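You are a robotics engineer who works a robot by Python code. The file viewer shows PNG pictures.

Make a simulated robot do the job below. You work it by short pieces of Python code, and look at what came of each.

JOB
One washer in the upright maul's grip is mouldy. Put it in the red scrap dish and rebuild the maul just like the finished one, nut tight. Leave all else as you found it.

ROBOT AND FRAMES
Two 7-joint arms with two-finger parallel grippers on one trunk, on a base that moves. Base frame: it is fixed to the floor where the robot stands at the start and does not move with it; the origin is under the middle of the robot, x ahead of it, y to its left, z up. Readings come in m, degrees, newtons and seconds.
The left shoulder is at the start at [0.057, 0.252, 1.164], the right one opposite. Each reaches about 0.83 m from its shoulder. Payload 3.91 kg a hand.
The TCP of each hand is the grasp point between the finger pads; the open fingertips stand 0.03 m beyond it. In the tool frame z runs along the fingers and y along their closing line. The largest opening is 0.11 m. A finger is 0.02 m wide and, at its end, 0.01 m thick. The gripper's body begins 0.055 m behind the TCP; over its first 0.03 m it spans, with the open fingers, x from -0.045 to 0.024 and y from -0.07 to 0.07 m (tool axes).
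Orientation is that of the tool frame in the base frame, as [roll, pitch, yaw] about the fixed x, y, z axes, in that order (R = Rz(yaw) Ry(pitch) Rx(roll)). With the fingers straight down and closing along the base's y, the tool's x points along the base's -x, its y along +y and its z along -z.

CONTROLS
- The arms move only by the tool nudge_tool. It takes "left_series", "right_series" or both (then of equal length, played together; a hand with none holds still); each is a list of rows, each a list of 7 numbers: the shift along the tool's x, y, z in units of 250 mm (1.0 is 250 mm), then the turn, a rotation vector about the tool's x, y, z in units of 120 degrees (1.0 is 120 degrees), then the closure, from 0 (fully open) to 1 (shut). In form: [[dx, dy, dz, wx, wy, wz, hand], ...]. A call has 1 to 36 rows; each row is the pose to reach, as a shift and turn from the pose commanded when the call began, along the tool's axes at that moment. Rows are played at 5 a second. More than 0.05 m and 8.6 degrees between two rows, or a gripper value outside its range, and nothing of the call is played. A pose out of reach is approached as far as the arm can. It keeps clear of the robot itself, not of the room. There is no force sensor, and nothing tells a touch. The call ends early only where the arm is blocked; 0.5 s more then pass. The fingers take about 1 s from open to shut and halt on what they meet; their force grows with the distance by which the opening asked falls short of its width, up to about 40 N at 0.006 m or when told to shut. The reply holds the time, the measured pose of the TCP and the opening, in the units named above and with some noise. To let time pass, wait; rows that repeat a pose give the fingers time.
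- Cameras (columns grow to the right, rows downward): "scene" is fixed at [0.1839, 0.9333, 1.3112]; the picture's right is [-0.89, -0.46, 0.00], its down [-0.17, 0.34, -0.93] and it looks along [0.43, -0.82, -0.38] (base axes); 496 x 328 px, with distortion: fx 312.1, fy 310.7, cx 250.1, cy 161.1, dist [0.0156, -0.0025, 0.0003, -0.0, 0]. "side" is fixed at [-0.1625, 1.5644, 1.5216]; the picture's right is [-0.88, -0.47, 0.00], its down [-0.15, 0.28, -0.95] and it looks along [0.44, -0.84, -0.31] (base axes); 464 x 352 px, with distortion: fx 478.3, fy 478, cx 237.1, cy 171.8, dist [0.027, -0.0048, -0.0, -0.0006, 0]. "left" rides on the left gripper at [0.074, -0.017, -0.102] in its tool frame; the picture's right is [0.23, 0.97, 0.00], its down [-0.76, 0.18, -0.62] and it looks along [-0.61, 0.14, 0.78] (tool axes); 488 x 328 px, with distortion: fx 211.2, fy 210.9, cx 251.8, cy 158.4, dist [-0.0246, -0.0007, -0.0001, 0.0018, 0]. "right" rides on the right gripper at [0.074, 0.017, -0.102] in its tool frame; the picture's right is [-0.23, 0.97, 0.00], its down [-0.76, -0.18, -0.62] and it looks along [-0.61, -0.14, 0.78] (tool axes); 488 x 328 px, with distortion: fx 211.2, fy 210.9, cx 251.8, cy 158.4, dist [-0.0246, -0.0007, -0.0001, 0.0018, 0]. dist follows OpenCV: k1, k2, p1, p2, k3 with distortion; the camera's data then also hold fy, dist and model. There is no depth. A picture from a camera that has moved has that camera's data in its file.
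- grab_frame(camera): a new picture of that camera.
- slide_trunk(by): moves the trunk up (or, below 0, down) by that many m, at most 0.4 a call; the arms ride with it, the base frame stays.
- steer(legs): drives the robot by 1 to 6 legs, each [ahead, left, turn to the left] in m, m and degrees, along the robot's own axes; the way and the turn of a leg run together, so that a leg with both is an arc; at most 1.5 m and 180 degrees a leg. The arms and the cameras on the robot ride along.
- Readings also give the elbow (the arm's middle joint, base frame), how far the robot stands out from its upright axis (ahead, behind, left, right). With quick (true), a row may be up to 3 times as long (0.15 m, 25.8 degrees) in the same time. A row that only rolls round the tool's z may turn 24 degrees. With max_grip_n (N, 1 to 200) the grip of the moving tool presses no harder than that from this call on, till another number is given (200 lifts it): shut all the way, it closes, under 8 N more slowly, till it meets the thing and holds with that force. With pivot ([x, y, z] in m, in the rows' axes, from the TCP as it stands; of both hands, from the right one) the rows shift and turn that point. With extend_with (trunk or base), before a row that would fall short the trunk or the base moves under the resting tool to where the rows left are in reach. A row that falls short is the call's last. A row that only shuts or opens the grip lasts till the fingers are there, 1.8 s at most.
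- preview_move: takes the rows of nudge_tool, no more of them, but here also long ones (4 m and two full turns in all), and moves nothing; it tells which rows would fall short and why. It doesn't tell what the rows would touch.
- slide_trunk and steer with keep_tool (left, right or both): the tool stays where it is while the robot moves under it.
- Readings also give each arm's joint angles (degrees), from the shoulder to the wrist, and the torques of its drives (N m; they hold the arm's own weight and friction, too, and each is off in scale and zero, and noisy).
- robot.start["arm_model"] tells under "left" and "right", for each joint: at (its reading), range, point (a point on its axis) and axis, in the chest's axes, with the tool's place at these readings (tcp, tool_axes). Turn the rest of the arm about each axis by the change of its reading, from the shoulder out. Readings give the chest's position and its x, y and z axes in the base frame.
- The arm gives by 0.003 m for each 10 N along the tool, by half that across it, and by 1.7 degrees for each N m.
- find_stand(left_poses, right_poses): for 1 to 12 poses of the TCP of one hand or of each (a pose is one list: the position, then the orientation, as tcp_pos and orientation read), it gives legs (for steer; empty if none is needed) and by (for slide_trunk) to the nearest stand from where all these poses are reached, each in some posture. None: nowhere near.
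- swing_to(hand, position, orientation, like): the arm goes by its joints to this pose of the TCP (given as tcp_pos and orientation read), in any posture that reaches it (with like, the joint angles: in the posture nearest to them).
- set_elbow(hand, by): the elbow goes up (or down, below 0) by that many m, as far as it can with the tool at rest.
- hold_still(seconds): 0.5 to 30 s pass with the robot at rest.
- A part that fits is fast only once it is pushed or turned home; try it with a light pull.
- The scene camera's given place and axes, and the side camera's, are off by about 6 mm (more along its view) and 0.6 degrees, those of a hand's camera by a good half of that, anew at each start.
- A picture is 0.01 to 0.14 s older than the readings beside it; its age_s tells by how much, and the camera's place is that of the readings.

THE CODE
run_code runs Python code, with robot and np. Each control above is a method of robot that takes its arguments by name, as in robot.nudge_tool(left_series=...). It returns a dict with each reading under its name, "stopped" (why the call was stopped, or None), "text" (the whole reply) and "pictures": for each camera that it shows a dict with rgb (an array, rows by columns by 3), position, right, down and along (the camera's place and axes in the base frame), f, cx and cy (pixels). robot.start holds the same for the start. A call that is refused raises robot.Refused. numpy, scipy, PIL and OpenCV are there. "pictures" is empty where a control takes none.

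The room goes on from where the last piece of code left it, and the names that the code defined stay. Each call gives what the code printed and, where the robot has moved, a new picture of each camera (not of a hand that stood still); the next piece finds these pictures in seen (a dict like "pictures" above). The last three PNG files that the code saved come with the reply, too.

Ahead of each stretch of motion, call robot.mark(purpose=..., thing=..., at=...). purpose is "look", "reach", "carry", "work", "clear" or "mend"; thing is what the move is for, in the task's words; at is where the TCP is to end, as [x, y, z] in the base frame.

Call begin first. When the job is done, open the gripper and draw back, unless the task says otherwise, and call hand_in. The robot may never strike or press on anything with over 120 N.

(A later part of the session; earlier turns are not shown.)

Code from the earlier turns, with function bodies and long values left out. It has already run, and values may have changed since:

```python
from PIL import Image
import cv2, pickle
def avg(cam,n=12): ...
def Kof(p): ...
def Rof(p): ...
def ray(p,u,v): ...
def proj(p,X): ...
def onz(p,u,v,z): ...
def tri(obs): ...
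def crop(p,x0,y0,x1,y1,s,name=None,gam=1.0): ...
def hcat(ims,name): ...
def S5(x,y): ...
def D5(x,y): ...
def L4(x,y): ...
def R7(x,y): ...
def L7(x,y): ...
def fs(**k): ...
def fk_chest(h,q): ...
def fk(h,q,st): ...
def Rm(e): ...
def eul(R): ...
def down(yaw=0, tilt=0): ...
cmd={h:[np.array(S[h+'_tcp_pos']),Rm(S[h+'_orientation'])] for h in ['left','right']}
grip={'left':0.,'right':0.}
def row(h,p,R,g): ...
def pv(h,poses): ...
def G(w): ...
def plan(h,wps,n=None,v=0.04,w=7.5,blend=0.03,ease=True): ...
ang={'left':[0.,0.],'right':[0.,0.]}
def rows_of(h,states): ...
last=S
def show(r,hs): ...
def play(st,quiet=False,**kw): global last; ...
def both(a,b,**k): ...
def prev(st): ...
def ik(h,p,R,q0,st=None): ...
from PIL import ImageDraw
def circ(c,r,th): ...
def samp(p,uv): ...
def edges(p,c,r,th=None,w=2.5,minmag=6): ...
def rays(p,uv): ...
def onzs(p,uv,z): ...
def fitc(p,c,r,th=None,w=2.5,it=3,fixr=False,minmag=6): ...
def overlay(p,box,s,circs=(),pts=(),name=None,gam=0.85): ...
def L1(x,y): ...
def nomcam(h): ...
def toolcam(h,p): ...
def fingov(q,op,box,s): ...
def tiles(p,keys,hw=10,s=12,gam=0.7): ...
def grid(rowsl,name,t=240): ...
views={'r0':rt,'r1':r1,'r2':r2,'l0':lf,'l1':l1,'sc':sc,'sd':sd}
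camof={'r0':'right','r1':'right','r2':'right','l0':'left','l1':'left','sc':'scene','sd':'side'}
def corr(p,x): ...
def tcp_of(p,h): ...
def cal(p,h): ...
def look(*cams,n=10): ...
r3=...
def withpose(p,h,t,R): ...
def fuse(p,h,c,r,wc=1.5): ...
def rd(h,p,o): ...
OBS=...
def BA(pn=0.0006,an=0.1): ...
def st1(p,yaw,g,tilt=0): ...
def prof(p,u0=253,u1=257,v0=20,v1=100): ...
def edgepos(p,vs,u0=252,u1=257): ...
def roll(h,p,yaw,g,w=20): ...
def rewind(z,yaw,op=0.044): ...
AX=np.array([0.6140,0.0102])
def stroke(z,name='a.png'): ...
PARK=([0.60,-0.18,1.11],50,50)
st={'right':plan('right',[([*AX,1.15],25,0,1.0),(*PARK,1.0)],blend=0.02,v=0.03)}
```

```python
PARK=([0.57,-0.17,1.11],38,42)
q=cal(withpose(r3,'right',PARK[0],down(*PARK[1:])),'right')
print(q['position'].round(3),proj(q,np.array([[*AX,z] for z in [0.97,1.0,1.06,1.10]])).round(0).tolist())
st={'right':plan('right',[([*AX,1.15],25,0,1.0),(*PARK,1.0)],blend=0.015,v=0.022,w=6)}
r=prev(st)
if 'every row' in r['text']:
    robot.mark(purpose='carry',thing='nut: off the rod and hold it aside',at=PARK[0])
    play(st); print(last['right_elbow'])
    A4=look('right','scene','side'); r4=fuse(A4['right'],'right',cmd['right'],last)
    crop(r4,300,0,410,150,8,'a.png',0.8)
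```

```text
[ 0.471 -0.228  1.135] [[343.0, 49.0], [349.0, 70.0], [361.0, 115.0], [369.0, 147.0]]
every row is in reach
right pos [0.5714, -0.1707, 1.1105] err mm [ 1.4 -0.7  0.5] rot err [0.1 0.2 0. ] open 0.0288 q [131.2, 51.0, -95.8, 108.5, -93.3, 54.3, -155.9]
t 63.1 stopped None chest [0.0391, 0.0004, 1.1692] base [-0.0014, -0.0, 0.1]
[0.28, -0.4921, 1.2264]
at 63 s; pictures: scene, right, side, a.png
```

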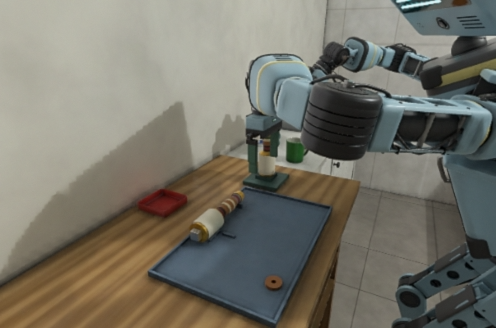

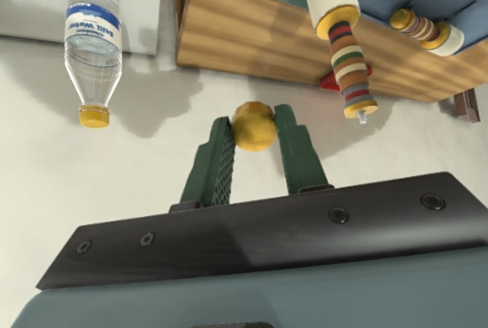

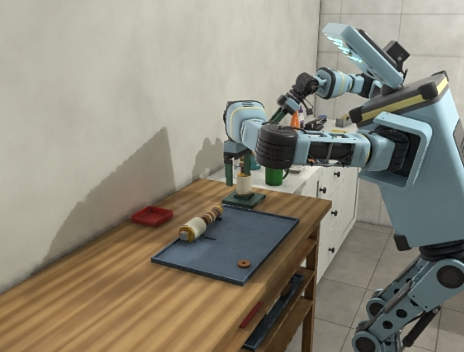

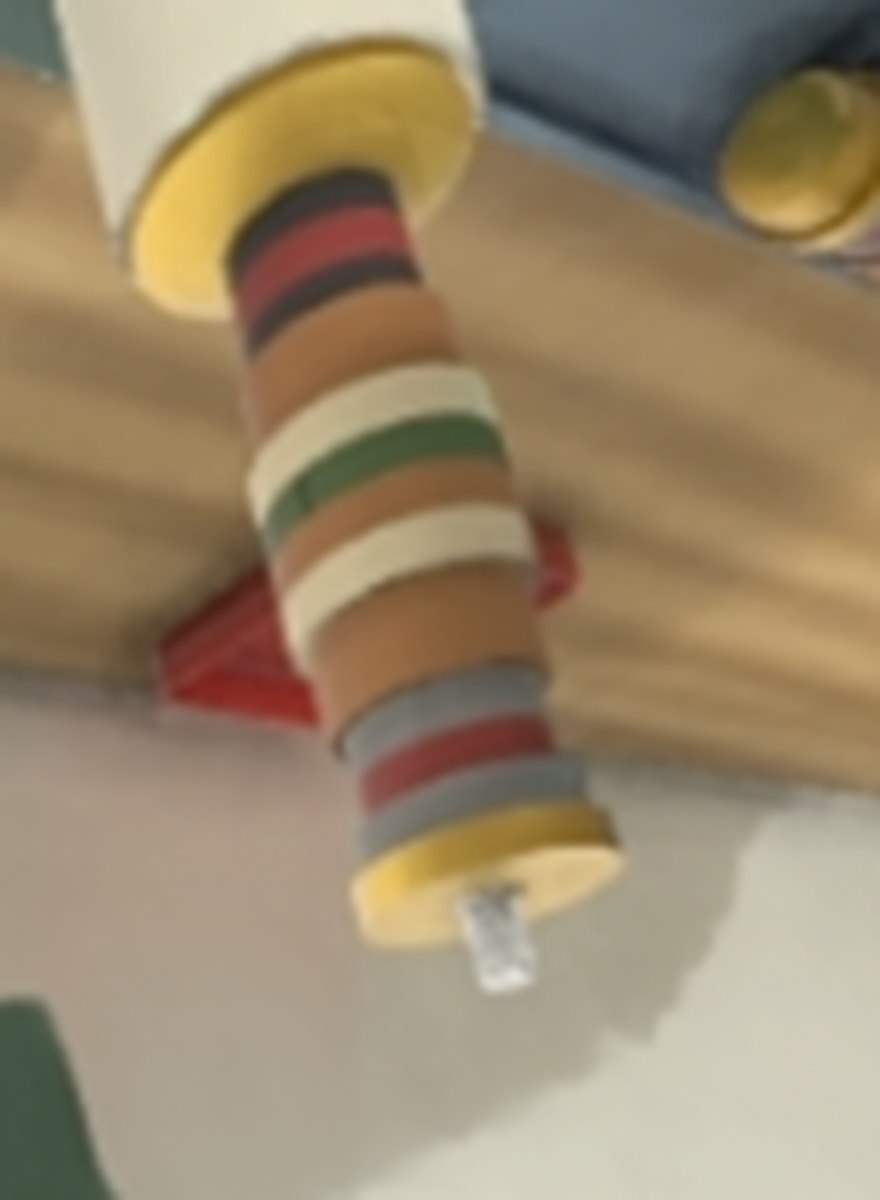

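```python
def rect(p,ax,z0=0.925,z1=1.09,hw=0.035,s=6000,gam=0.8,ticks=True):
    o=np.array(p['position']); d=np.r_[ax-o[:2],0]; d/=np.linalg.norm(d); ri=np.array([d[1],-d[0],0])
    a=np.arange(-hw,hw,1/s); z=np.arange(z1,z0,-1/s); Aa,Z=np.meshgrid(a,z)
    X=np.r_[ax,0]+Aa[...,None]*ri+Z[...,None]*np.array([0,0,1.])
    c=(X-o)@Rof(p).T; x=c[...,0]/c[...,2]; y=c[...,1]/c[...,2]; k=p['dist']; r2=x*x+y*y; f=1+k[0]*r2+k[1]*r2*r2
    u=(x*f+2*k[2]*x*y+k[3]*(r2+2*x*x))*p['f']+p['cx']; v=(y*f+k[2]*(r2+2*y*y)+2*k[3]*x*y)*p['fy']+p['cy']
    im=cv2.remap(p['rgbf'].astype(np.float32),u.astype(np.float32),v.astype(np.float32),cv2.INTER_LANCZOS4)
    I=Image.fromarray((255*(np.clip(im,0,255)/255)**gam).astype(np.uint8)); dr=ImageDraw.Draw(I)
    if ticks:
        for zz in np.arange(np.ceil(z0*100)/100,z1,0.01):
            yy=(z1-zz)*s; dr.line([(0,yy),(12,yy)],fill=(255,0,255)); dr.text((14,yy-5),'%.2f'%zz,fill=(255,0,255))
        for aa in np.arange(-0.03,0.031,0.01): dr.line([((aa+hw)*s,0),((aa+hw)*s,12)],fill=(255,0,255))
    return I,im,a,z
q4=cal(r4,'right')
I,im,a,z=rect(q4,AX,s=7000); I.save('a.png')
# band edges along the centre line
col=im[:,(abs(a)<0.003)].mean(1); g=np.linalg.norm(col[8:]-col[:-8],axis=1); zz=z[4:-4]
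from scipy.signal import find_peaks
pk,_=find_peaks(g,height=8,distance=15); o=q4['position']; Dh=np.linalg.norm(AX-o[:2])
print(Dh,o)
for i in pk: print('%.4f'%zz[i],'%.0f'%g[i],[round(o[2]+(zz[i]-o[2])*(Dh-r)/Dh,4) for r in [0.015,0.017,0.019]])
```

```text
0.2785684725896195 [ 0.47176918 -0.229322    1.13548309]
1.0870 18 [np.float64(1.0896), np.float64(1.09), np.float64(1.0903)]
1.0707 64 [np.float64(1.0742), np.float64(1.0747), np.float64(1.0751)]
1.0683 35 [np.float64(1.0719), np.float64(1.0724), np.float64(1.0729)]
1.0649 16 [np.float64(1.0687), np.float64(1.0692), np.float64(1.0697)]
1.0607 17 [np.float64(1.0647), np.float64(1.0653), np.float64(1.0658)]
1.0580 25 [np.float64(1.0622), np.float64(1.0627), np.float64(1.0633)]
1.0544 18 [np.float64(1.0588), np.float64(1.0594), np.float64(1.06)]
1.0514 31 [np.float64(1.056), np.float64(1.0566), np.float64(1.0572)]
1.0437 26 [np.float64(1.0487), np.float64(1.0493), np.float64(1.05)]
1.0381 9 [np.float64(1.0434), np.float64(1.0441), np.float64(1.0448)]
1.0359 38 [np.float64(1.0412), np.float64(1.0419), np.float64(1.0427)]
1.0290 31 [np.float64(1.0347), np.float64(1.0355), np.float64(1.0363)]
1.0193 19 [np.float64(1.0255), np.float64(1.0264), np.float64(1.0272)]
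1.0046 11 [np.float64(1.0116), np.float64(1.0126), np.float64(1.0135)]
1.0019 74 [np.float64(1.0091), np.float64(1.01), np.float64(1.011)]
0.9933 61 [np.float64(1.0009), np.float64(1.002), np.float64(1.003)]
0.9849 27 [np.float64(0.993), np.float64(0.994), np.float64(0.9951)]
0.9770 76 [np.float64(0.9855), np.float64(0.9867), np.float64(0.9878)]
0.9680 58 [np.float64(0.977), np.float64(0.9782), np.float64(0.9794)]
0.9527 50 [np.float64(0.9626), np.float64(0.9639), np.float64(0.9652)]
0.9464 26 [np.float64(0.9566), np.float64(0.958), np.float64(0.9593)]
0.9374 24 [np.float64(0.9481), np.float64(0.9495), np.float64(0.9509)]
0.9293 46 [np.float64(0.9404), np.float64(0.9419), np.float64(0.9433)]
at 63 s; pictures: a.png
```

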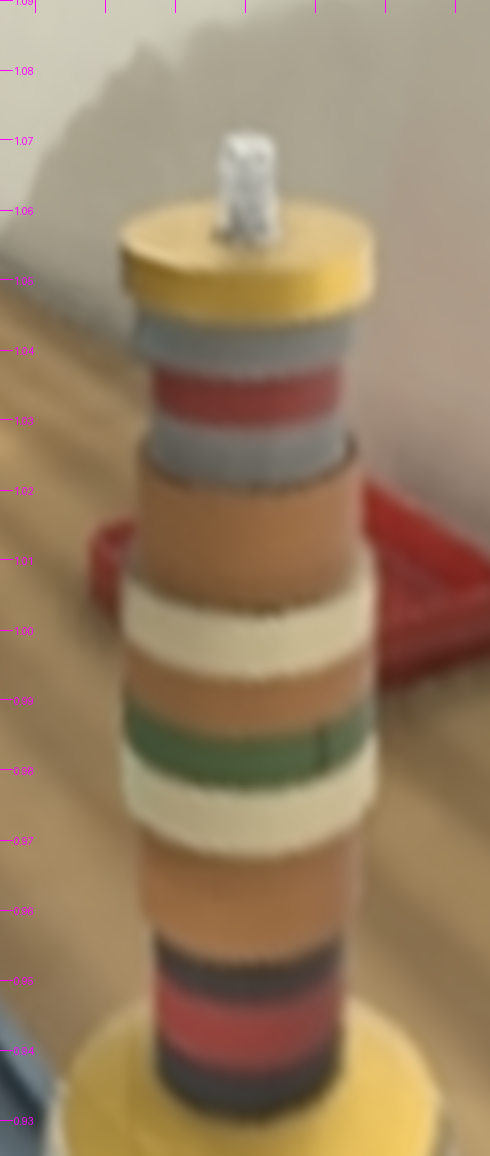

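```python
YL=-30
st={'left':plan('left',[([0.575,0.10,1.125],-20,0,G(0.07)),([*AX,1.112],YL,0,G(0.054))],blend=0.05)}
r=prev(st)
def seeL(n=10,cams=('left','right')):
    a=look(*cams,n=n); o={}
    if 'left' in a: o['lraw']=fuse(a['left'],'left',cmd['left'],last); o['l']=cal(o['lraw'],'left')
    if 'right' in a: o['rraw']=fuse(a['right'],'right',cmd['right'],last); o['r']=cal(o['rraw'],'right')
    for c in ['scene','side']:
        if c in a: o[c]=cal(a[c],c)
    return o
if 'every row' in r['text']:
    robot.mark(purpose='reach',thing='brass washer',at=[*AX,1.112])
    play(st)
    H=seeL(cams=('left','right','scene'))
    c,rr,uv,e=fitc(H['l'],[*AX,1.0568],0.018,w=4); print(c,rr,e)
    overlay(H['l'],(200,50,300,160),9,[(c,rr),([*c[:2],1.070],0.004)],uv,'a.png')
    rect(H['r'],AX,z0=0.97,z1=1.12,hw=0.05,s=7000)[0].save('b.png')
```

```text
every row is in reach
left pos [0.6137, 0.0113, 1.1109] err mm [-0.3  1.1 -1.1] rot err [ 0.3 -0.1 -0.1] open 0.0537 q [128.4, -3.8, -89.3, 39.7, 98.9, -100.7, 14.3]
t 65.9 stopped None chest [0.041, -0.0006, 1.1674] base [-0.0014, -0.0, 0.1]
[0.61377001 0.0095158  1.0568    ] 0.01800964332139877 0.07912920785487984
at 66 s; pictures: scene, left, side, a.png, b.png
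```

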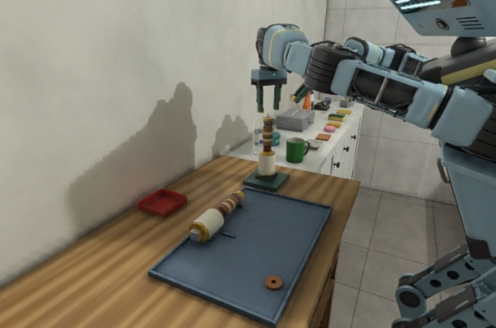

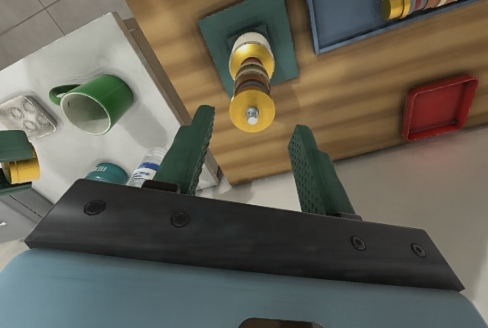

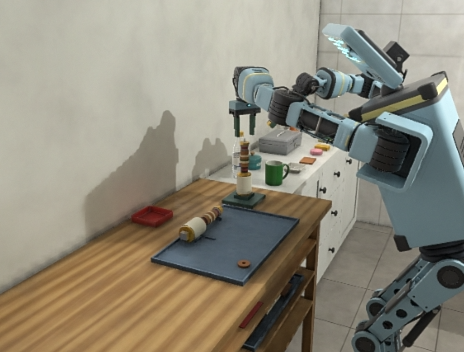

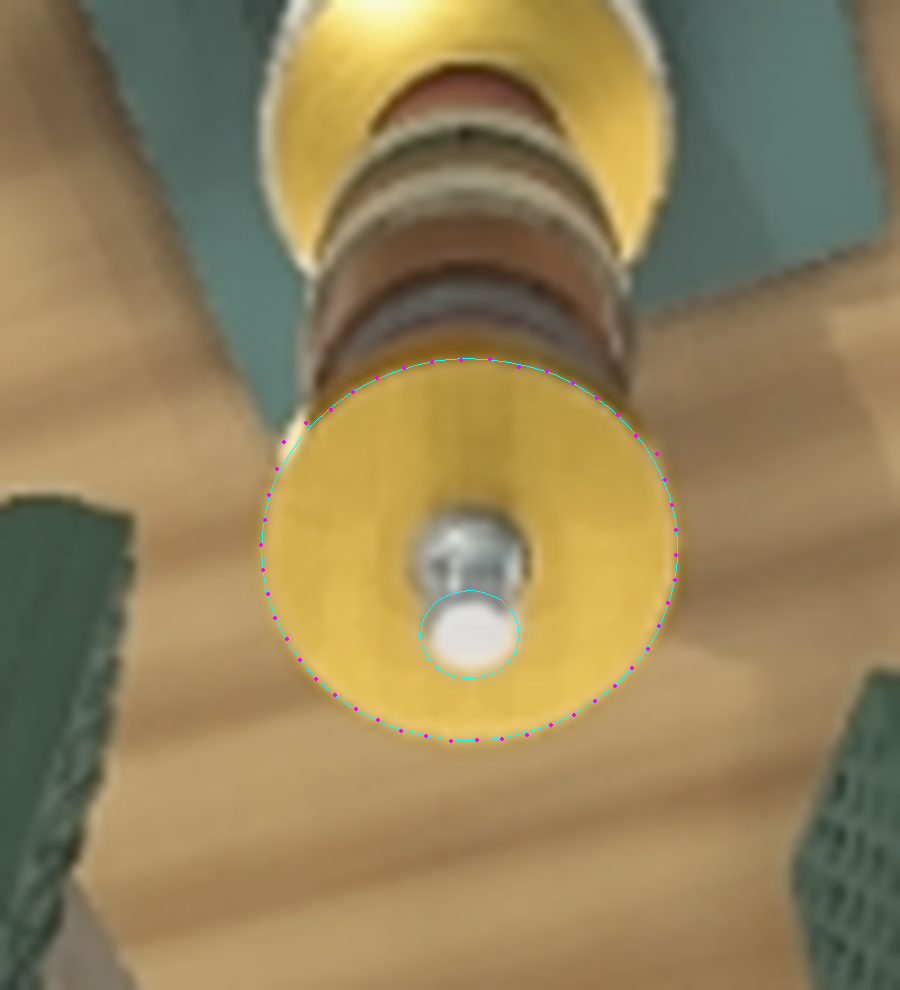

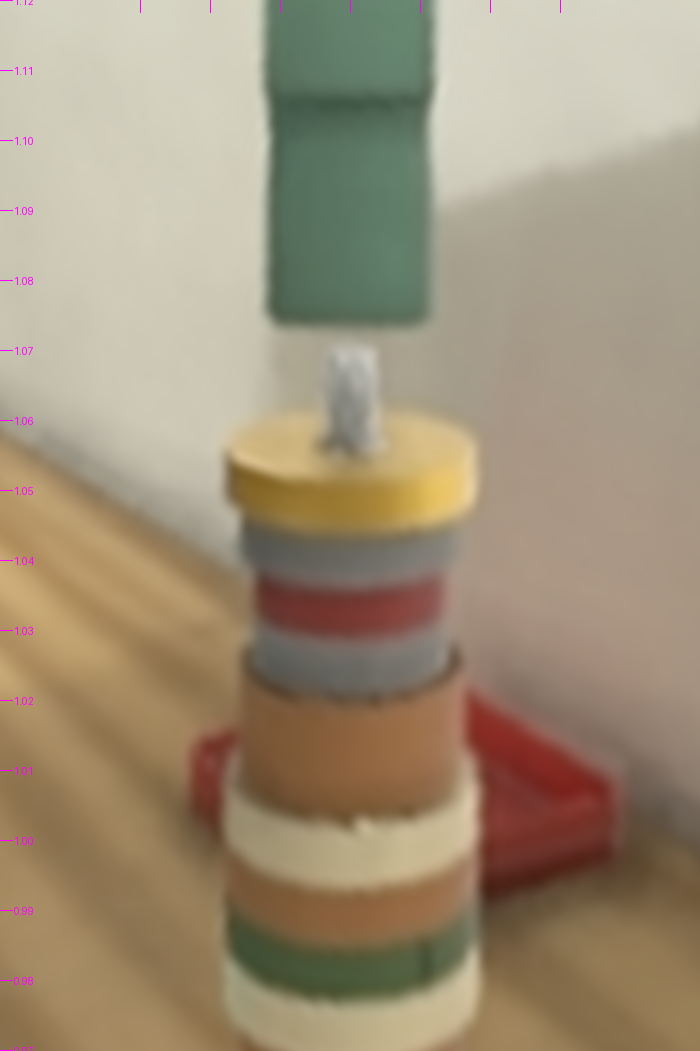

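```python
def flow(h,wps,acc=0.55,dt=0.2):
    """wps: (p,yaw,tilt,g,speed,blend). Speed-limited smooth path, one state per row."""
    Wp=[np.array(list(cmd[h][0])+[ang[h][0],ang[h][1],grip[h]])]+[np.array(list(w[0])+[w[1],w[2],w[3]],float) for w in wps]
    P=[];V=[]
    def seg(a,b,v):
        n=max(2,int(dist(a,b)/0.001))
        for s in np.linspace(0,1,n,endpoint=False): P.append(a+(b-a)*s);V.append(v)
    def dist(a,b): return max(np.linalg.norm(a[:3]-b[:3]),np.hypot(a[3]-b[3],a[4]-b[4])*0.0058,1e-7)
    cur=Wp[0]
    for i in range(1,len(Wp)):
        a,b=Wp[i-1],Wp[i]; v=wps[i-1][4]
        if i==len(Wp)-1: seg(cur,b,v); break
        c=Wp[i+1]; bl=wps[i-1][5]; v2=wps[i][4]
        fa=min(0.98*dist(cur,b)/dist(a,b),bl/dist(a,b)); fc=min(0.5 if i+1<len(Wp)-1 else 0.9,bl/dist(b,c))
        p0=b+(a-b)*fa;p2=b+(c-b)*fc; seg(cur,p0,v)
        for s in np.linspace(0,1,30,endpoint=False): P.append((1-s)**2*p0+2*s*(1-s)*b+s*s*p2);V.append(v+(v2-v)*s)
        cur=p2
    P.append(Wp[-1]);V.append(0);P=np.array(P);V=np.array(V);V[0]=0
    ds=np.array([dist(P[i],P[i+1]) for i in range(len(P)-1)])
    for i in range(len(ds)): V[i+1]=min(V[i+1],np.sqrt(V[i]**2+2*acc*ds[i]))
    for i in range(len(ds)-1,-1,-1): V[i]=min(V[i],np.sqrt(V[i+1]**2+2*acc*ds[i]))
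    T=np.r_[0,np.cumsum(2*ds/np.maximum(V[1:]+V[:-1],1e-5))]; n=max(1,int(np.ceil(T[-1]/dt)))
    tt=np.arange(1,n+1)/n*T[-1]
    return np.array([np.interp(tt,T,P[:,k]) for k in range(6)]).T
def setgrip(h,g,**k): return play({h:np.array([np.r_[cmd[h][0],ang[h],g]])},**k)
TIP=0.030; ROD=1.070
names=['brass','upper grey','red','lower grey','upper small brown','lower small brown','cream','large brown','mouldy']
top=[1.0568,1.0497,1.0418,1.0339,1.0260,1.0181,1.0102,1.0023,0.9944,0.9865]
dia=[0.036,0.032,0.028,0.028,0.032,0.032,0.036,0.036,0.036]
AL=np.array([0.6140,0.0098])
def toolfit(h,raw,d,zt,w=4,fixr=False,c0=(0,0)):
    T=cal(toolcam(h,raw),h); return T,fitc(T,[*c0,zt],d/2,w=w,fixr=fixr)
zg=top[1]+0.002+TIP
robot.mark(purpose='reach',thing='brass washer',at=[*AL,zg])
play({'left':flow('left',[([*AL,zg],YL,0,G(0.048),0.06,0)])})
setgrip('left',1.0,max_grip_n=15)
H=seeL()
T,(c,rr,uv,e)=toolfit('left',H['lraw'],0.036,zg-top[0]); print(c,rr,e)
overlay(T,(200,60,300,170),9,[(c,rr)],uv,'a.png')
rect(H['r'],AX,z0=0.97,z1=1.12,hw=0.05,s=7000)[0].save('b.png')
```

```text
left pos [0.6148, 0.0109, 1.0827] err mm [0.8 1.1 1. ] rot err [ 0.3 -0.1 -0.1] open 0.0476 q [125.7, -2.7, -89.5, 42.6, 97.4, -98.4, 15.7]
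t 67.2 stopped None chest [0.041, -0.0006, 1.1674] base [-0.0014, -0.0, 0.1]
left pos [0.615, 0.0107, 1.0831] err mm [1.  0.9 1.4] rot err [ 0.3 -0.1 -0.1] open 0.0345 q [125.7, -2.8, -89.5, 42.4, 97.4, -98.4, 15.6]
t 68.9 stopped None chest [0.041, -0.0006, 1.1674] base [-0.0014, -0.0, 0.1]
[ 0.00147742 -0.0001275   0.0249    ] 0.01786244788307671 0.08704495446722194
at 69 s; pictures: scene, left, side, a.png, b.png
```

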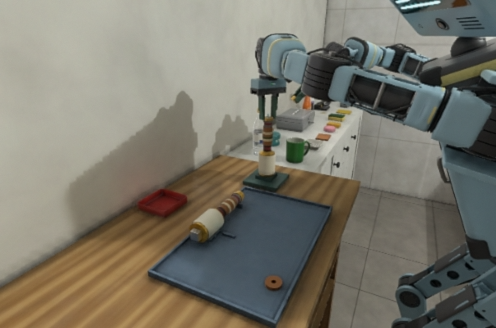

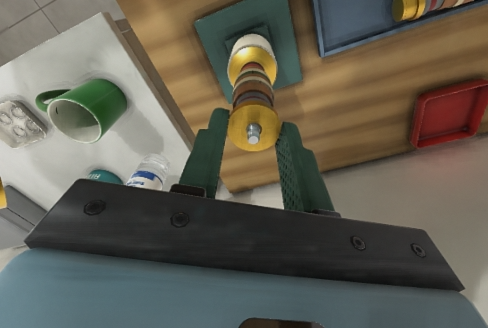

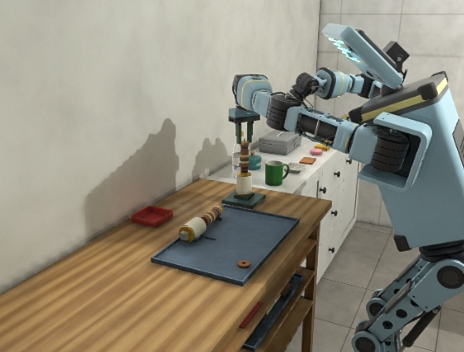

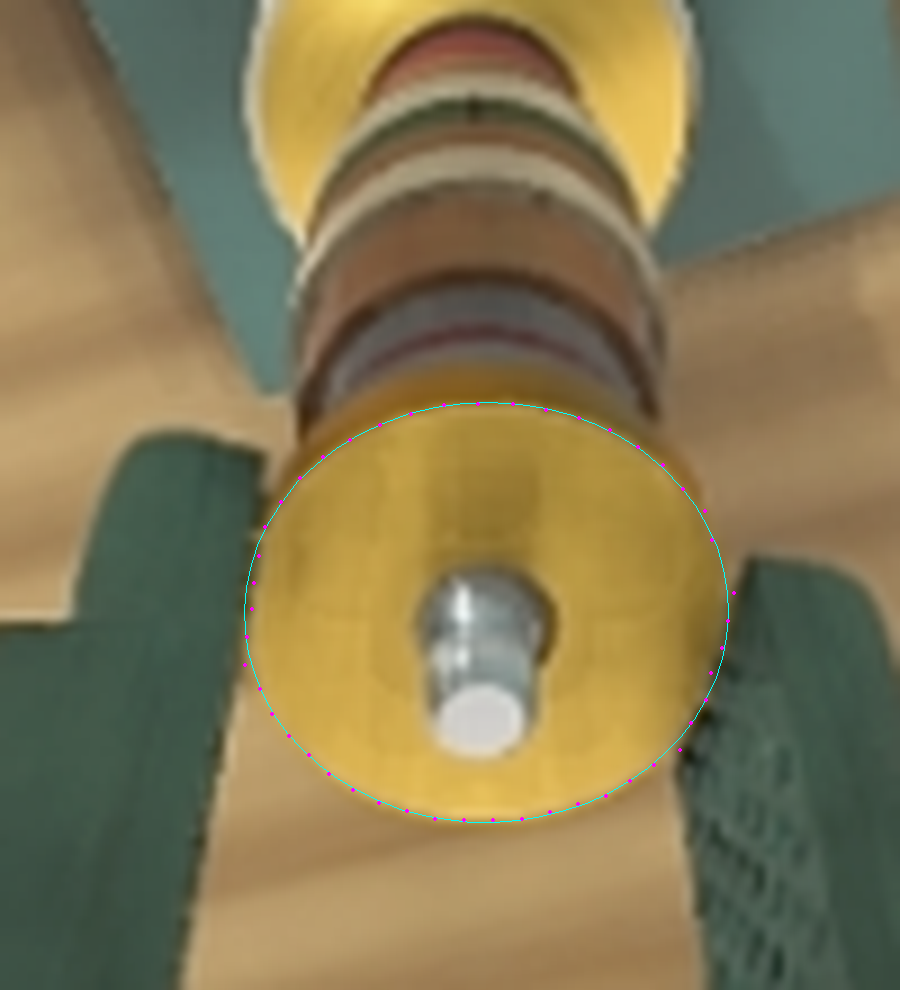

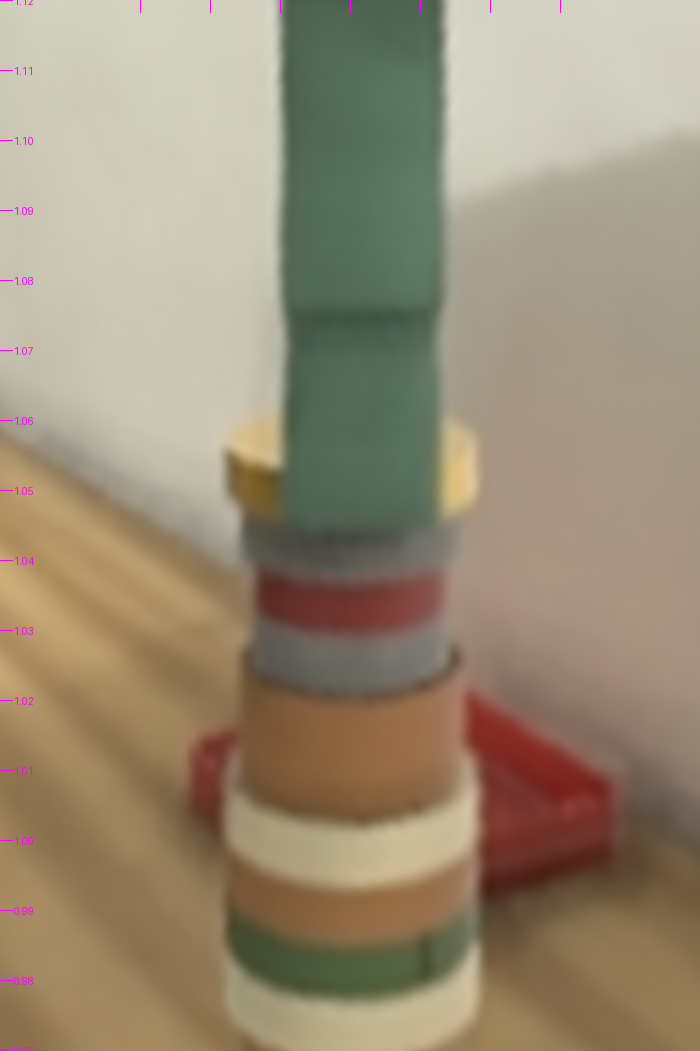

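```python
spots=[(0.41,0.34),(0.41,0.28),(0.41,0.22),(0.41,0.16),(0.48,0.34),(0.48,0.28),(0.48,0.22),(0.48,0.16)]
FLOOR=0.825
ZUP=1.128
def out_path(sp,zend,g=1.0,yaw=None):
    yaw=YL if yaw is None else yaw
    d=np.array(sp)-AL; d/=np.linalg.norm(d)
    return [([*cmd['left'][0][:2],ZUP+0.004],YL,0,g,0.08,0.018),([*(AL+d*0.10),ZUP-0.004],YL,0,g,0.22,0.05),([*sp,zend+0.07],yaw,0,g,0.23,0.05),([*sp,zend],yaw,0,g,0.10,0)]
zp=FLOOR+0.0033+TIP
st={'left':flow('left',out_path(spots[0],zp+0.010))}; print(st['left'][:,:3].round(3))
r=prev(st)
if 'every row' in r['text']:
    robot.mark(purpose='carry',thing='brass washer',at=[*spots[0],zp])
    play(st); print(last['left_joint torques'])
    H=seeL(cams=('left','right','scene','side'))
    T,(c,rr,uv,e)=toolfit('left',H['lraw'],0.036,zg-top[0]); print(c,rr,e)
    crop(H['l'],0,0,488,200,3,'a.png',0.8)
    hcat([crop(H['scene'],230,210,300,300,9,None,0.8),crop(H['side'],215,205,285,295,9,None,0.8)],'b.png')
```

```text
[[0.614 0.01  1.091]
 [0.614 0.01  1.106]
 [0.613 0.011 1.123]
 [0.598 0.036 1.13 ]
 [0.576 0.071 1.125]
 [0.555 0.106 1.113]
 [0.535 0.138 1.091]
 [0.516 0.169 1.068]
 [0.496 0.2   1.044]
 [0.477 0.231 1.021]
 [0.458 0.262 0.997]
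 [0.439 0.294 0.974]
 [0.422 0.321 0.949]
 [0.413 0.335 0.921]
 [0.41  0.34  0.898]
 [0.41  0.34  0.878]
 [0.41  0.34  0.868]]
every row is in reach
left pos [0.4101, 0.3394, 0.8671] err mm [ 0.1 -0.6 -1.2] rot err [-0.1 -0.1  0. ] open 0.0345 q [108.5, 69.1, -102.2, 118.8, 79.3, -75.5, 21.4]
t 72.8 stopped None chest [0.0398, -0.0001, 1.1689] base [-0.0014, -0.0, 0.1]
[11.33, 1.24, 7.64, 1.24, -0.07, 0.08, -0.05]
[ 0.00145911 -0.00011591  0.0249    ] 0.017888844050797402 0.0752914814856967
at 73 s; pictures: scene, left, side, a.png, b.png
```

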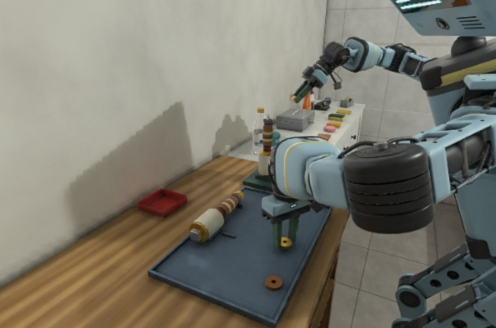

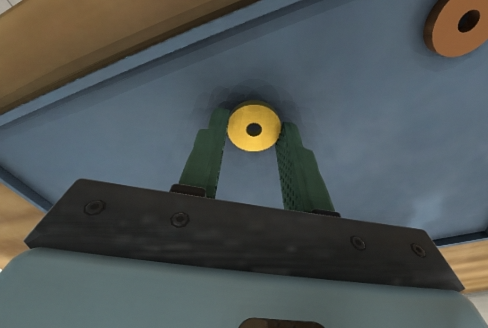

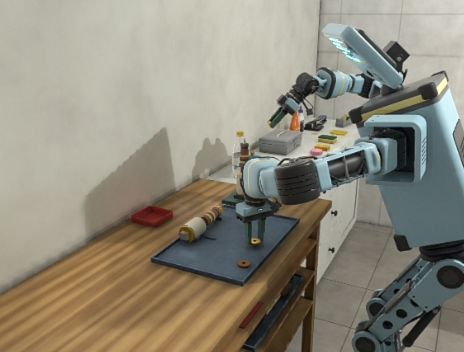

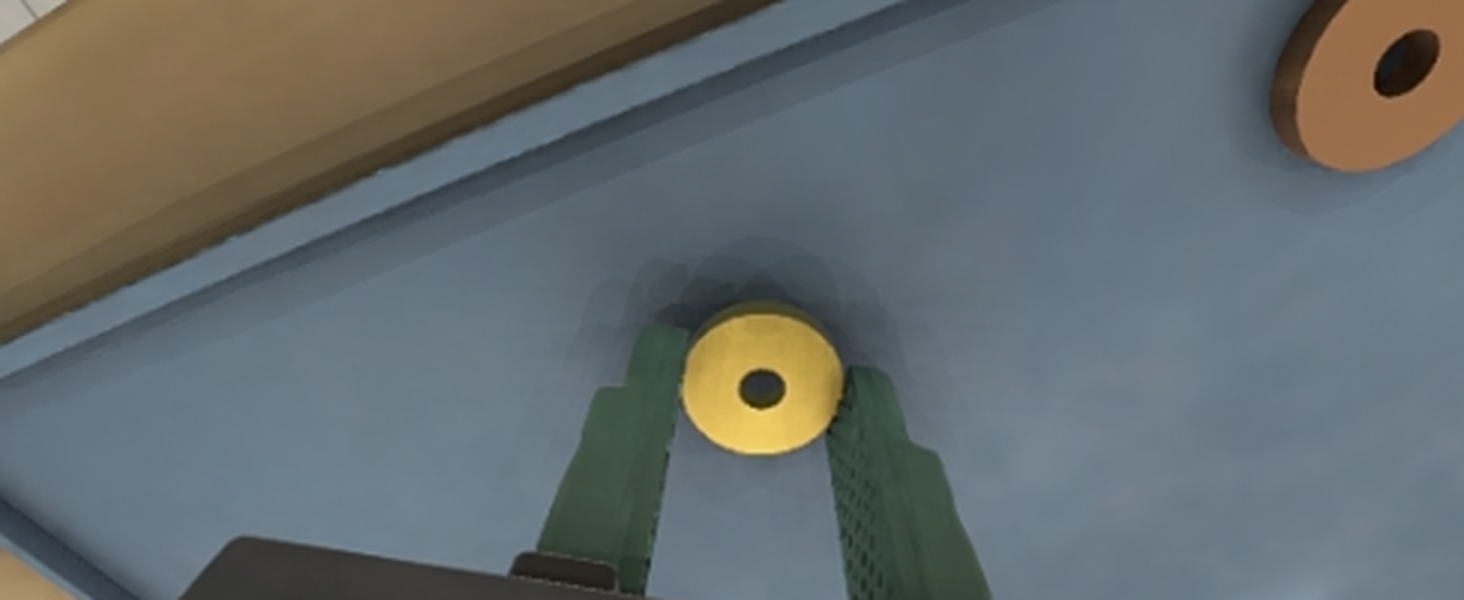

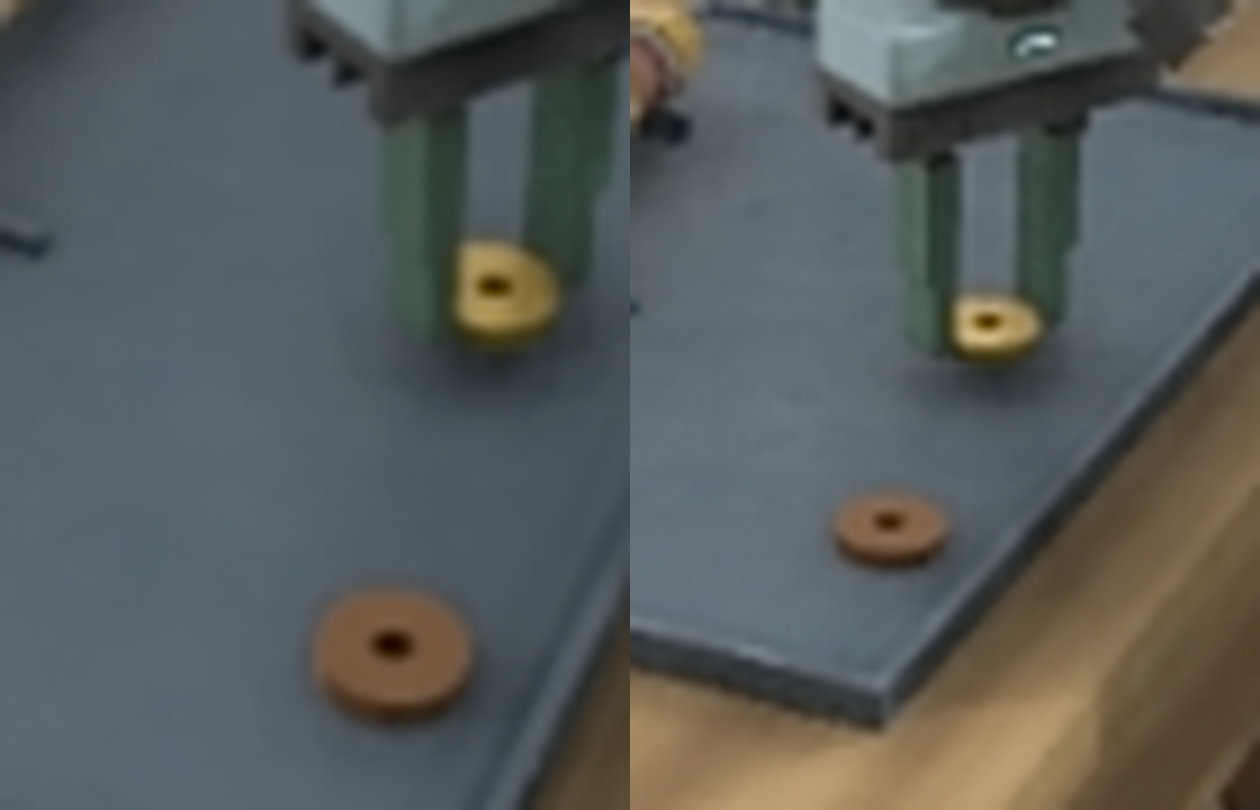

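```python
us=(1407/3-.5,63/3-.5)
l0c=cal(views['l0'],'left'); l1c=cal(views['l1'],'left')
o0=[o for o in OBS if o[1]=='spare']
obs=[(cal(views[o[0]],camof[o[0]]),o[2],o[3]) for o in o0]
print(tri([(H['l'],*us)]+obs)); print(tri([(H['l'],*us)]+[x for x,o in zip(obs,o0) if o[0] in('l0','l1')]))
for z in [0.830,0.833,0.836]:
    c0=onz(H['l'],*us,z); c,rr,uv,e=fitc(H['l'],c0,0.018,th=np.radians(np.linspace(-110,20,30))); ch,rh,_,eh=fitc(H['l'],c0,0.005); print(z,c.round(4),round(rr,5),e,ch.round(4),round(rh,5))
print(tri([(H['scene'],230+495/9-.5,210+286/9-.5),(H['side'],215+(989-630)/9-.5,205+322/9-.5),(H['l'],762/3-.5,389/3-.5)]))
print(fitc(T,[0.0015,0,0.0249],0.005)[:2])
```

```text
(array([0.38390621, 0.46813183, 0.83292342]), [0.0013, 0.0003, 0.0009, 0.0006, 0.0003, 0.0011])
(array([0.38390415, 0.47030365, 0.82975095]), [0.0007, 0.0007, 0.0002])
0.83 [0.3838 0.4708 0.83  ] 0.01857 0.05510610493177255 [0.3838 0.4709 0.83  ] 0.00546
0.833 [0.3828 0.4684 0.833 ] 0.01813 0.05224812094119062 [0.3828 0.4684 0.833 ] 0.00534
0.836 [0.3818 0.4659 0.836 ] 0.01774 0.0424684151842953 [0.3818 0.466  0.836 ] 0.00522
(array([0.41044931, 0.34007279, 0.84055959]), [0.0001, 0.0005, 0.0006])
(array([ 0.00148828, -0.00012902,  0.0249    ]), np.float64(0.005222006870000049))
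at 73 s; pictures: none, as the robot has not moved
```

```python
FLOOR=0.826
zp=FLOOR+0.0033+TIP
play({'left':flow('left',[([*spots[0],zp],YL,0,1.0,0.04,0)])}); print(last['left_joint torques'])
Ha=seeL(cams=('left',)); print(toolfit('left',Ha['lraw'],0.036,0.0249)[1][:2])
robot.mark(purpose='clear',thing='brass washer',at=[*spots[0],zp+0.05])
setgrip('left',G(0.05),quiet=True)
Hb=seeL(cams=('left',)); cb=toolfit('left',Hb['lraw'],0.036,0.0249)[1][:2]; print(cb)
placed={0:(cmd['left'][0].copy(),cb[0])}
def in_path(zend,g,zup=1.118,xy=None,vend=0.08):
    xy=AL if xy is None else xy
    p0=cmd['left'][0]; d=p0[:2]-AL; d/=np.linalg.norm(d)
    return [([*p0[:2],p0[2]+0.06],ang['left'][0],0,grip['left'],0.16,0.04),([*(AL+d*0.11),zup],YL,0,g,0.23,0.05),([*xy,zup],YL,0,g,0.16,0.016),([*xy,zend],YL,0,g,vend,0)]
def tipz(H,op,ax=None):
    I,im,a,z=rect(H['r'],AX,z0=0.96,z1=1.12,hw=0.04,s=7000)
    gr=im[...,1]/(im[...,0]+1e-3); col=gr[:,abs(a)<0.005].mean(1)
    return I,im,a,z
k=1; zg=top[k+1]+0.0018+TIP
st={'left':flow('left',in_path(zg,G(dia[k]+0.014)))}; print(st['left'][:,:3].round(3))
robot.mark(purpose='reach',thing=names[k]+' washer',at=[*AL,zg])
play(st)
H=seeL()
T,(c,rr,uv,e)=toolfit('left',H['lraw'],dia[k],zg-top[k]); print(c,rr,e)
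hcat([overlay(T,(200,60,300,170),7,[(c,rr)],uv),rect(H['r'],AX,z0=0.97,z1=1.09,hw=0.04,s=7000)[0]],'a.png')
```

```text
left pos [0.4097, 0.3388, 0.8586] err mm [-0.3 -1.2 -0.7] rot err [-0.1 -0.2  0.2] open 0.0345 q [107.4, 68.7, -102.5, 118.4, 78.3, -74.5, 21.6]
t 73.5 stopped None chest [0.0397, -0.0001, 1.1689] base [-0.0014, -0.0, 0.1]
[12.09, 2.38, 7.05, 1.86, -0.07, -0.03, -0.09]
(array([ 0.00146586, -0.00012305,  0.0249    ]), np.float64(0.01788476625314559))
(array([ 0.00186661, -0.0004359 ,  0.0249    ]), np.float64(0.017930980139115205))
[[0.41  0.34  0.87 ]
 [0.411 0.338 0.901]
 [0.422 0.321 0.934]
 [0.441 0.29  0.961]
 [0.46  0.258 0.988]
 [0.48  0.227 1.014]
 [0.5   0.195 1.041]
 [0.519 0.163 1.068]
 [0.539 0.132 1.094]
 [0.558 0.1   1.111]
 [0.577 0.07  1.118]
 [0.594 0.043 1.118]
 [0.61  0.016 1.117]
 [0.614 0.01  1.1  ]
 [0.614 0.01  1.084]
 [0.614 0.01  1.074]]
left pos [0.614, 0.0087, 1.0718] err mm [ 0.  -1.1 -1.8] rot err [-0.   0.1  0.1] open 0.0456 q [122.6, -2.4, -88.0, 43.3, 95.0, -97.7, 16.3]
t 77.7 stopped None chest [0.0373, -0.0002, 1.1749] base [-0.0014, -0.0, 0.1]
[0.00042809 0.00085492 0.0239    ] 0.01608578757838277 0.06440979169934462
at 78 s; pictures: scene, left, side, a.png
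```

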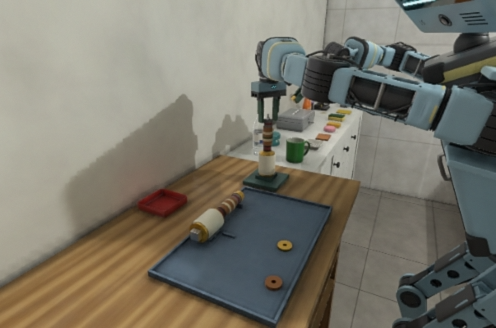

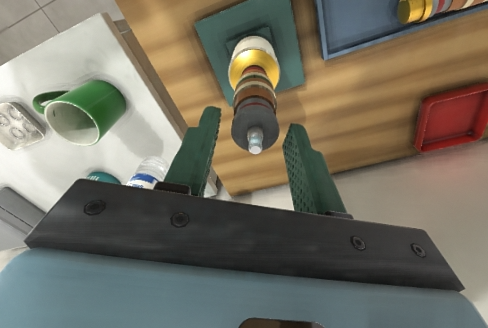

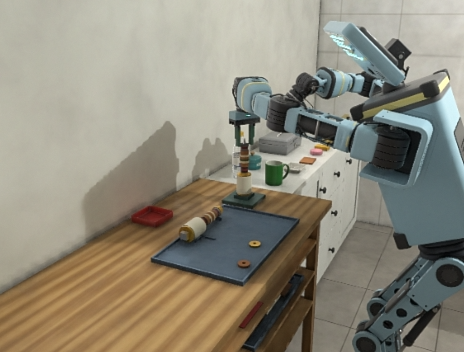

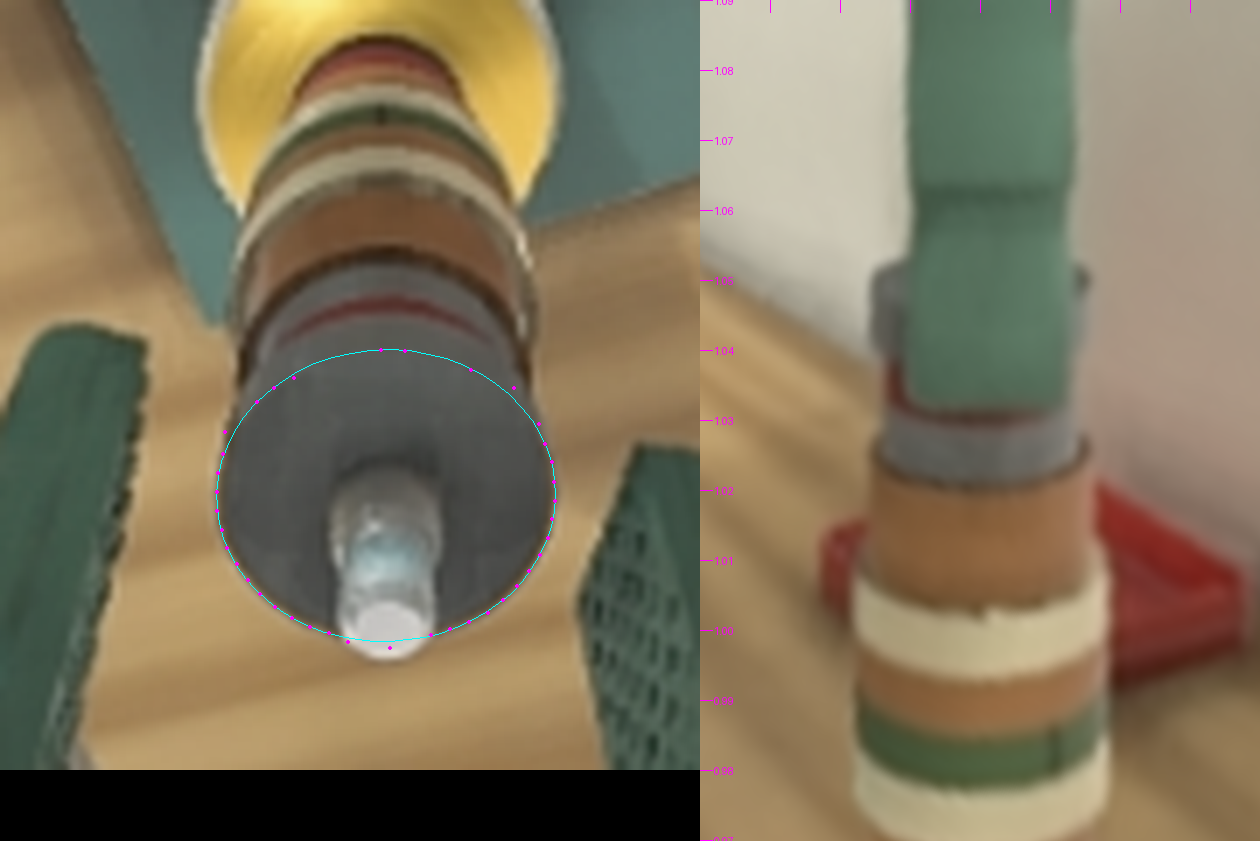

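```python
def tip_z(H,op):
    I,im,a,z=rect(H['r'],AX,z0=0.96,z1=1.10,hw=0.02,s=7000)
    col=im[:,abs(a)<0.005].mean(1); gr=(col[:,1]-col[:,0])/col.sum(1)
    ref=np.median(gr[:40]); i=np.argmax(gr<ref*0.4); lo=max(i-14,5); g=np.linalg.norm(col[10:]-col[:-10],axis=1); j=lo-5+g[lo-5:i+10].argmax()+5
    o=H['r']['position']; Dh=np.linalg.norm(AX-o[:2]); return o[2]+(z[j]-o[2])*(Dh-op/2-0.008)/Dh
print(tip_z(H,0.046))
tipoff={0:0.0033}; inhand={}
def grasp(k,c,tz,want=None):
    """close with a small sideways correction; c is the washer centre in the tool frame"""
    R=cmd['left'][1]; d=R@np.array([0,c[1],0]); p=cmd['left'][0]+d
    if want is not None: p[2]+=want-tz; tz=want
    play({'left':np.array([st1(p,YL,G(dia[k]+0.008)),st1(p,YL,1.0)])},max_grip_n=15)
    tipoff[k]=tz-top[k+1]
    Hh=seeL(); zt=TIP-(top[k]-tz); T,(c,rr,uv,e)=toolfit('left',Hh['lraw'],dia[k],zt,w=3); inhand[k]=(c,rr); print('in hand',c.round(4),round(rr,4),'tip',round(tip_z(Hh,dia[k]),4))
    return Hh
def park(k):
    zp=FLOOR+tipoff[k]+TIP
    robot.mark(purpose='carry',thing=names[k]+' washer',at=[*spots[k],zp])
    play({'left':flow('left',out_path(spots[k],zp))})
    Ha=seeL(cams=('left',)); Ta,fa=toolfit('left',Ha['lraw'],dia[k],inhand[k][0][2],w=3)
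    print('before release',fa[0].round(4),round(fa[1],4))
    assert last['left_opening']>dia[k]-0.005
    robot.mark(purpose='clear',thing=names[k]+' washer',at=[*spots[k],zp+0.05])
    setgrip('left',G(dia[k]+0.014),quiet=True)
    Hb=seeL(cams=('left',)); Tb,fb=toolfit('left',Hb['lraw'],dia[k],inhand[k][0][2],w=3); print('after release',fb[0].round(4),round(fb[1],4))
    placed[k]=(cmd['left'][0].copy(),fb[0])
    hcat([overlay(Ta,(200,80,310,170),5,[fa[:2]]),overlay(Tb,(200,80,310,170),5,[fb[:2]])],'b.png')
def approach(k,margin=0.003):
    zg=top[k+1]+margin+TIP
    robot.mark(purpose='reach',thing=names[k]+' washer',at=[*AL,zg])
    play({'left':flow('left',in_path(zg,G(dia[k]+0.014)))})
    H=seeL(); tz=tip_z(H,dia[k]+0.014)
    T,(c,rr,uv,e)=toolfit('left',H['lraw'],dia[k],TIP-(top[k]-tz)); print('washer in tool frame',c.round(4),round(rr,4),'tip above its bottom',round(tz-top[k+1],4))
    hcat([overlay(T,(200,60,300,190),7,[(c,rr)],uv),rect(H['r'],AX,z0=0.96,z1=1.09,hw=0.04,s=7000)[0]],'a.png')
    return H,c,tz
grasp(1,c,1.0428,want=1.0436)
park(1)
H,c,tz=approach(2)
```

```text
1.0431160112872158
left pos [0.6156, 0.0099, 1.075] err mm [ 1.2 -0.6  0.6] rot err [-0.   0.1  0.1] open 0.0307 q [122.6, -2.3, -87.9, 43.3, 95.0, -97.8, 16.2]
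t 79.6 stopped None chest [0.0373, -0.0002, 1.1749] base [-0.0014, -0.0, 0.1]
in hand [0.0007 0.     0.0239] 0.0159 tip 1.0446
left pos [0.4095, 0.2795, 0.8575] err mm [-0.5 -0.5 -0.3] rot err [0.1 0.  0.1] open 0.0307 q [105.1, 60.1, -101.3, 119.7, 76.4, -76.0, 31.8]
t 83.1 stopped None chest [0.0383, 0.0008, 1.1735] base [-0.0014, -0.0, 0.1]
before release [ 0.0005 -0.0001  0.0239] 0.016
after release [-0.0001 -0.      0.0239] 0.0162
left pos [0.6147, 0.0096, 1.0667] err mm [ 0.7 -0.2 -0.2] rot err [0.2 0.1 0.1] open 0.0431 q [124.6, -1.9, -90.3, 44.4, 97.4, -96.8, 16.8]
t 87.3 stopped None chest [0.0406, -0.0012, 1.1674] base [-0.0014, -0.0, 0.1]
washer in tool frame [0.0008 0.0001 0.0239] 0.014 tip above its bottom 0.0018
at 87 s; pictures: scene, left, side, b.png, a.png
```

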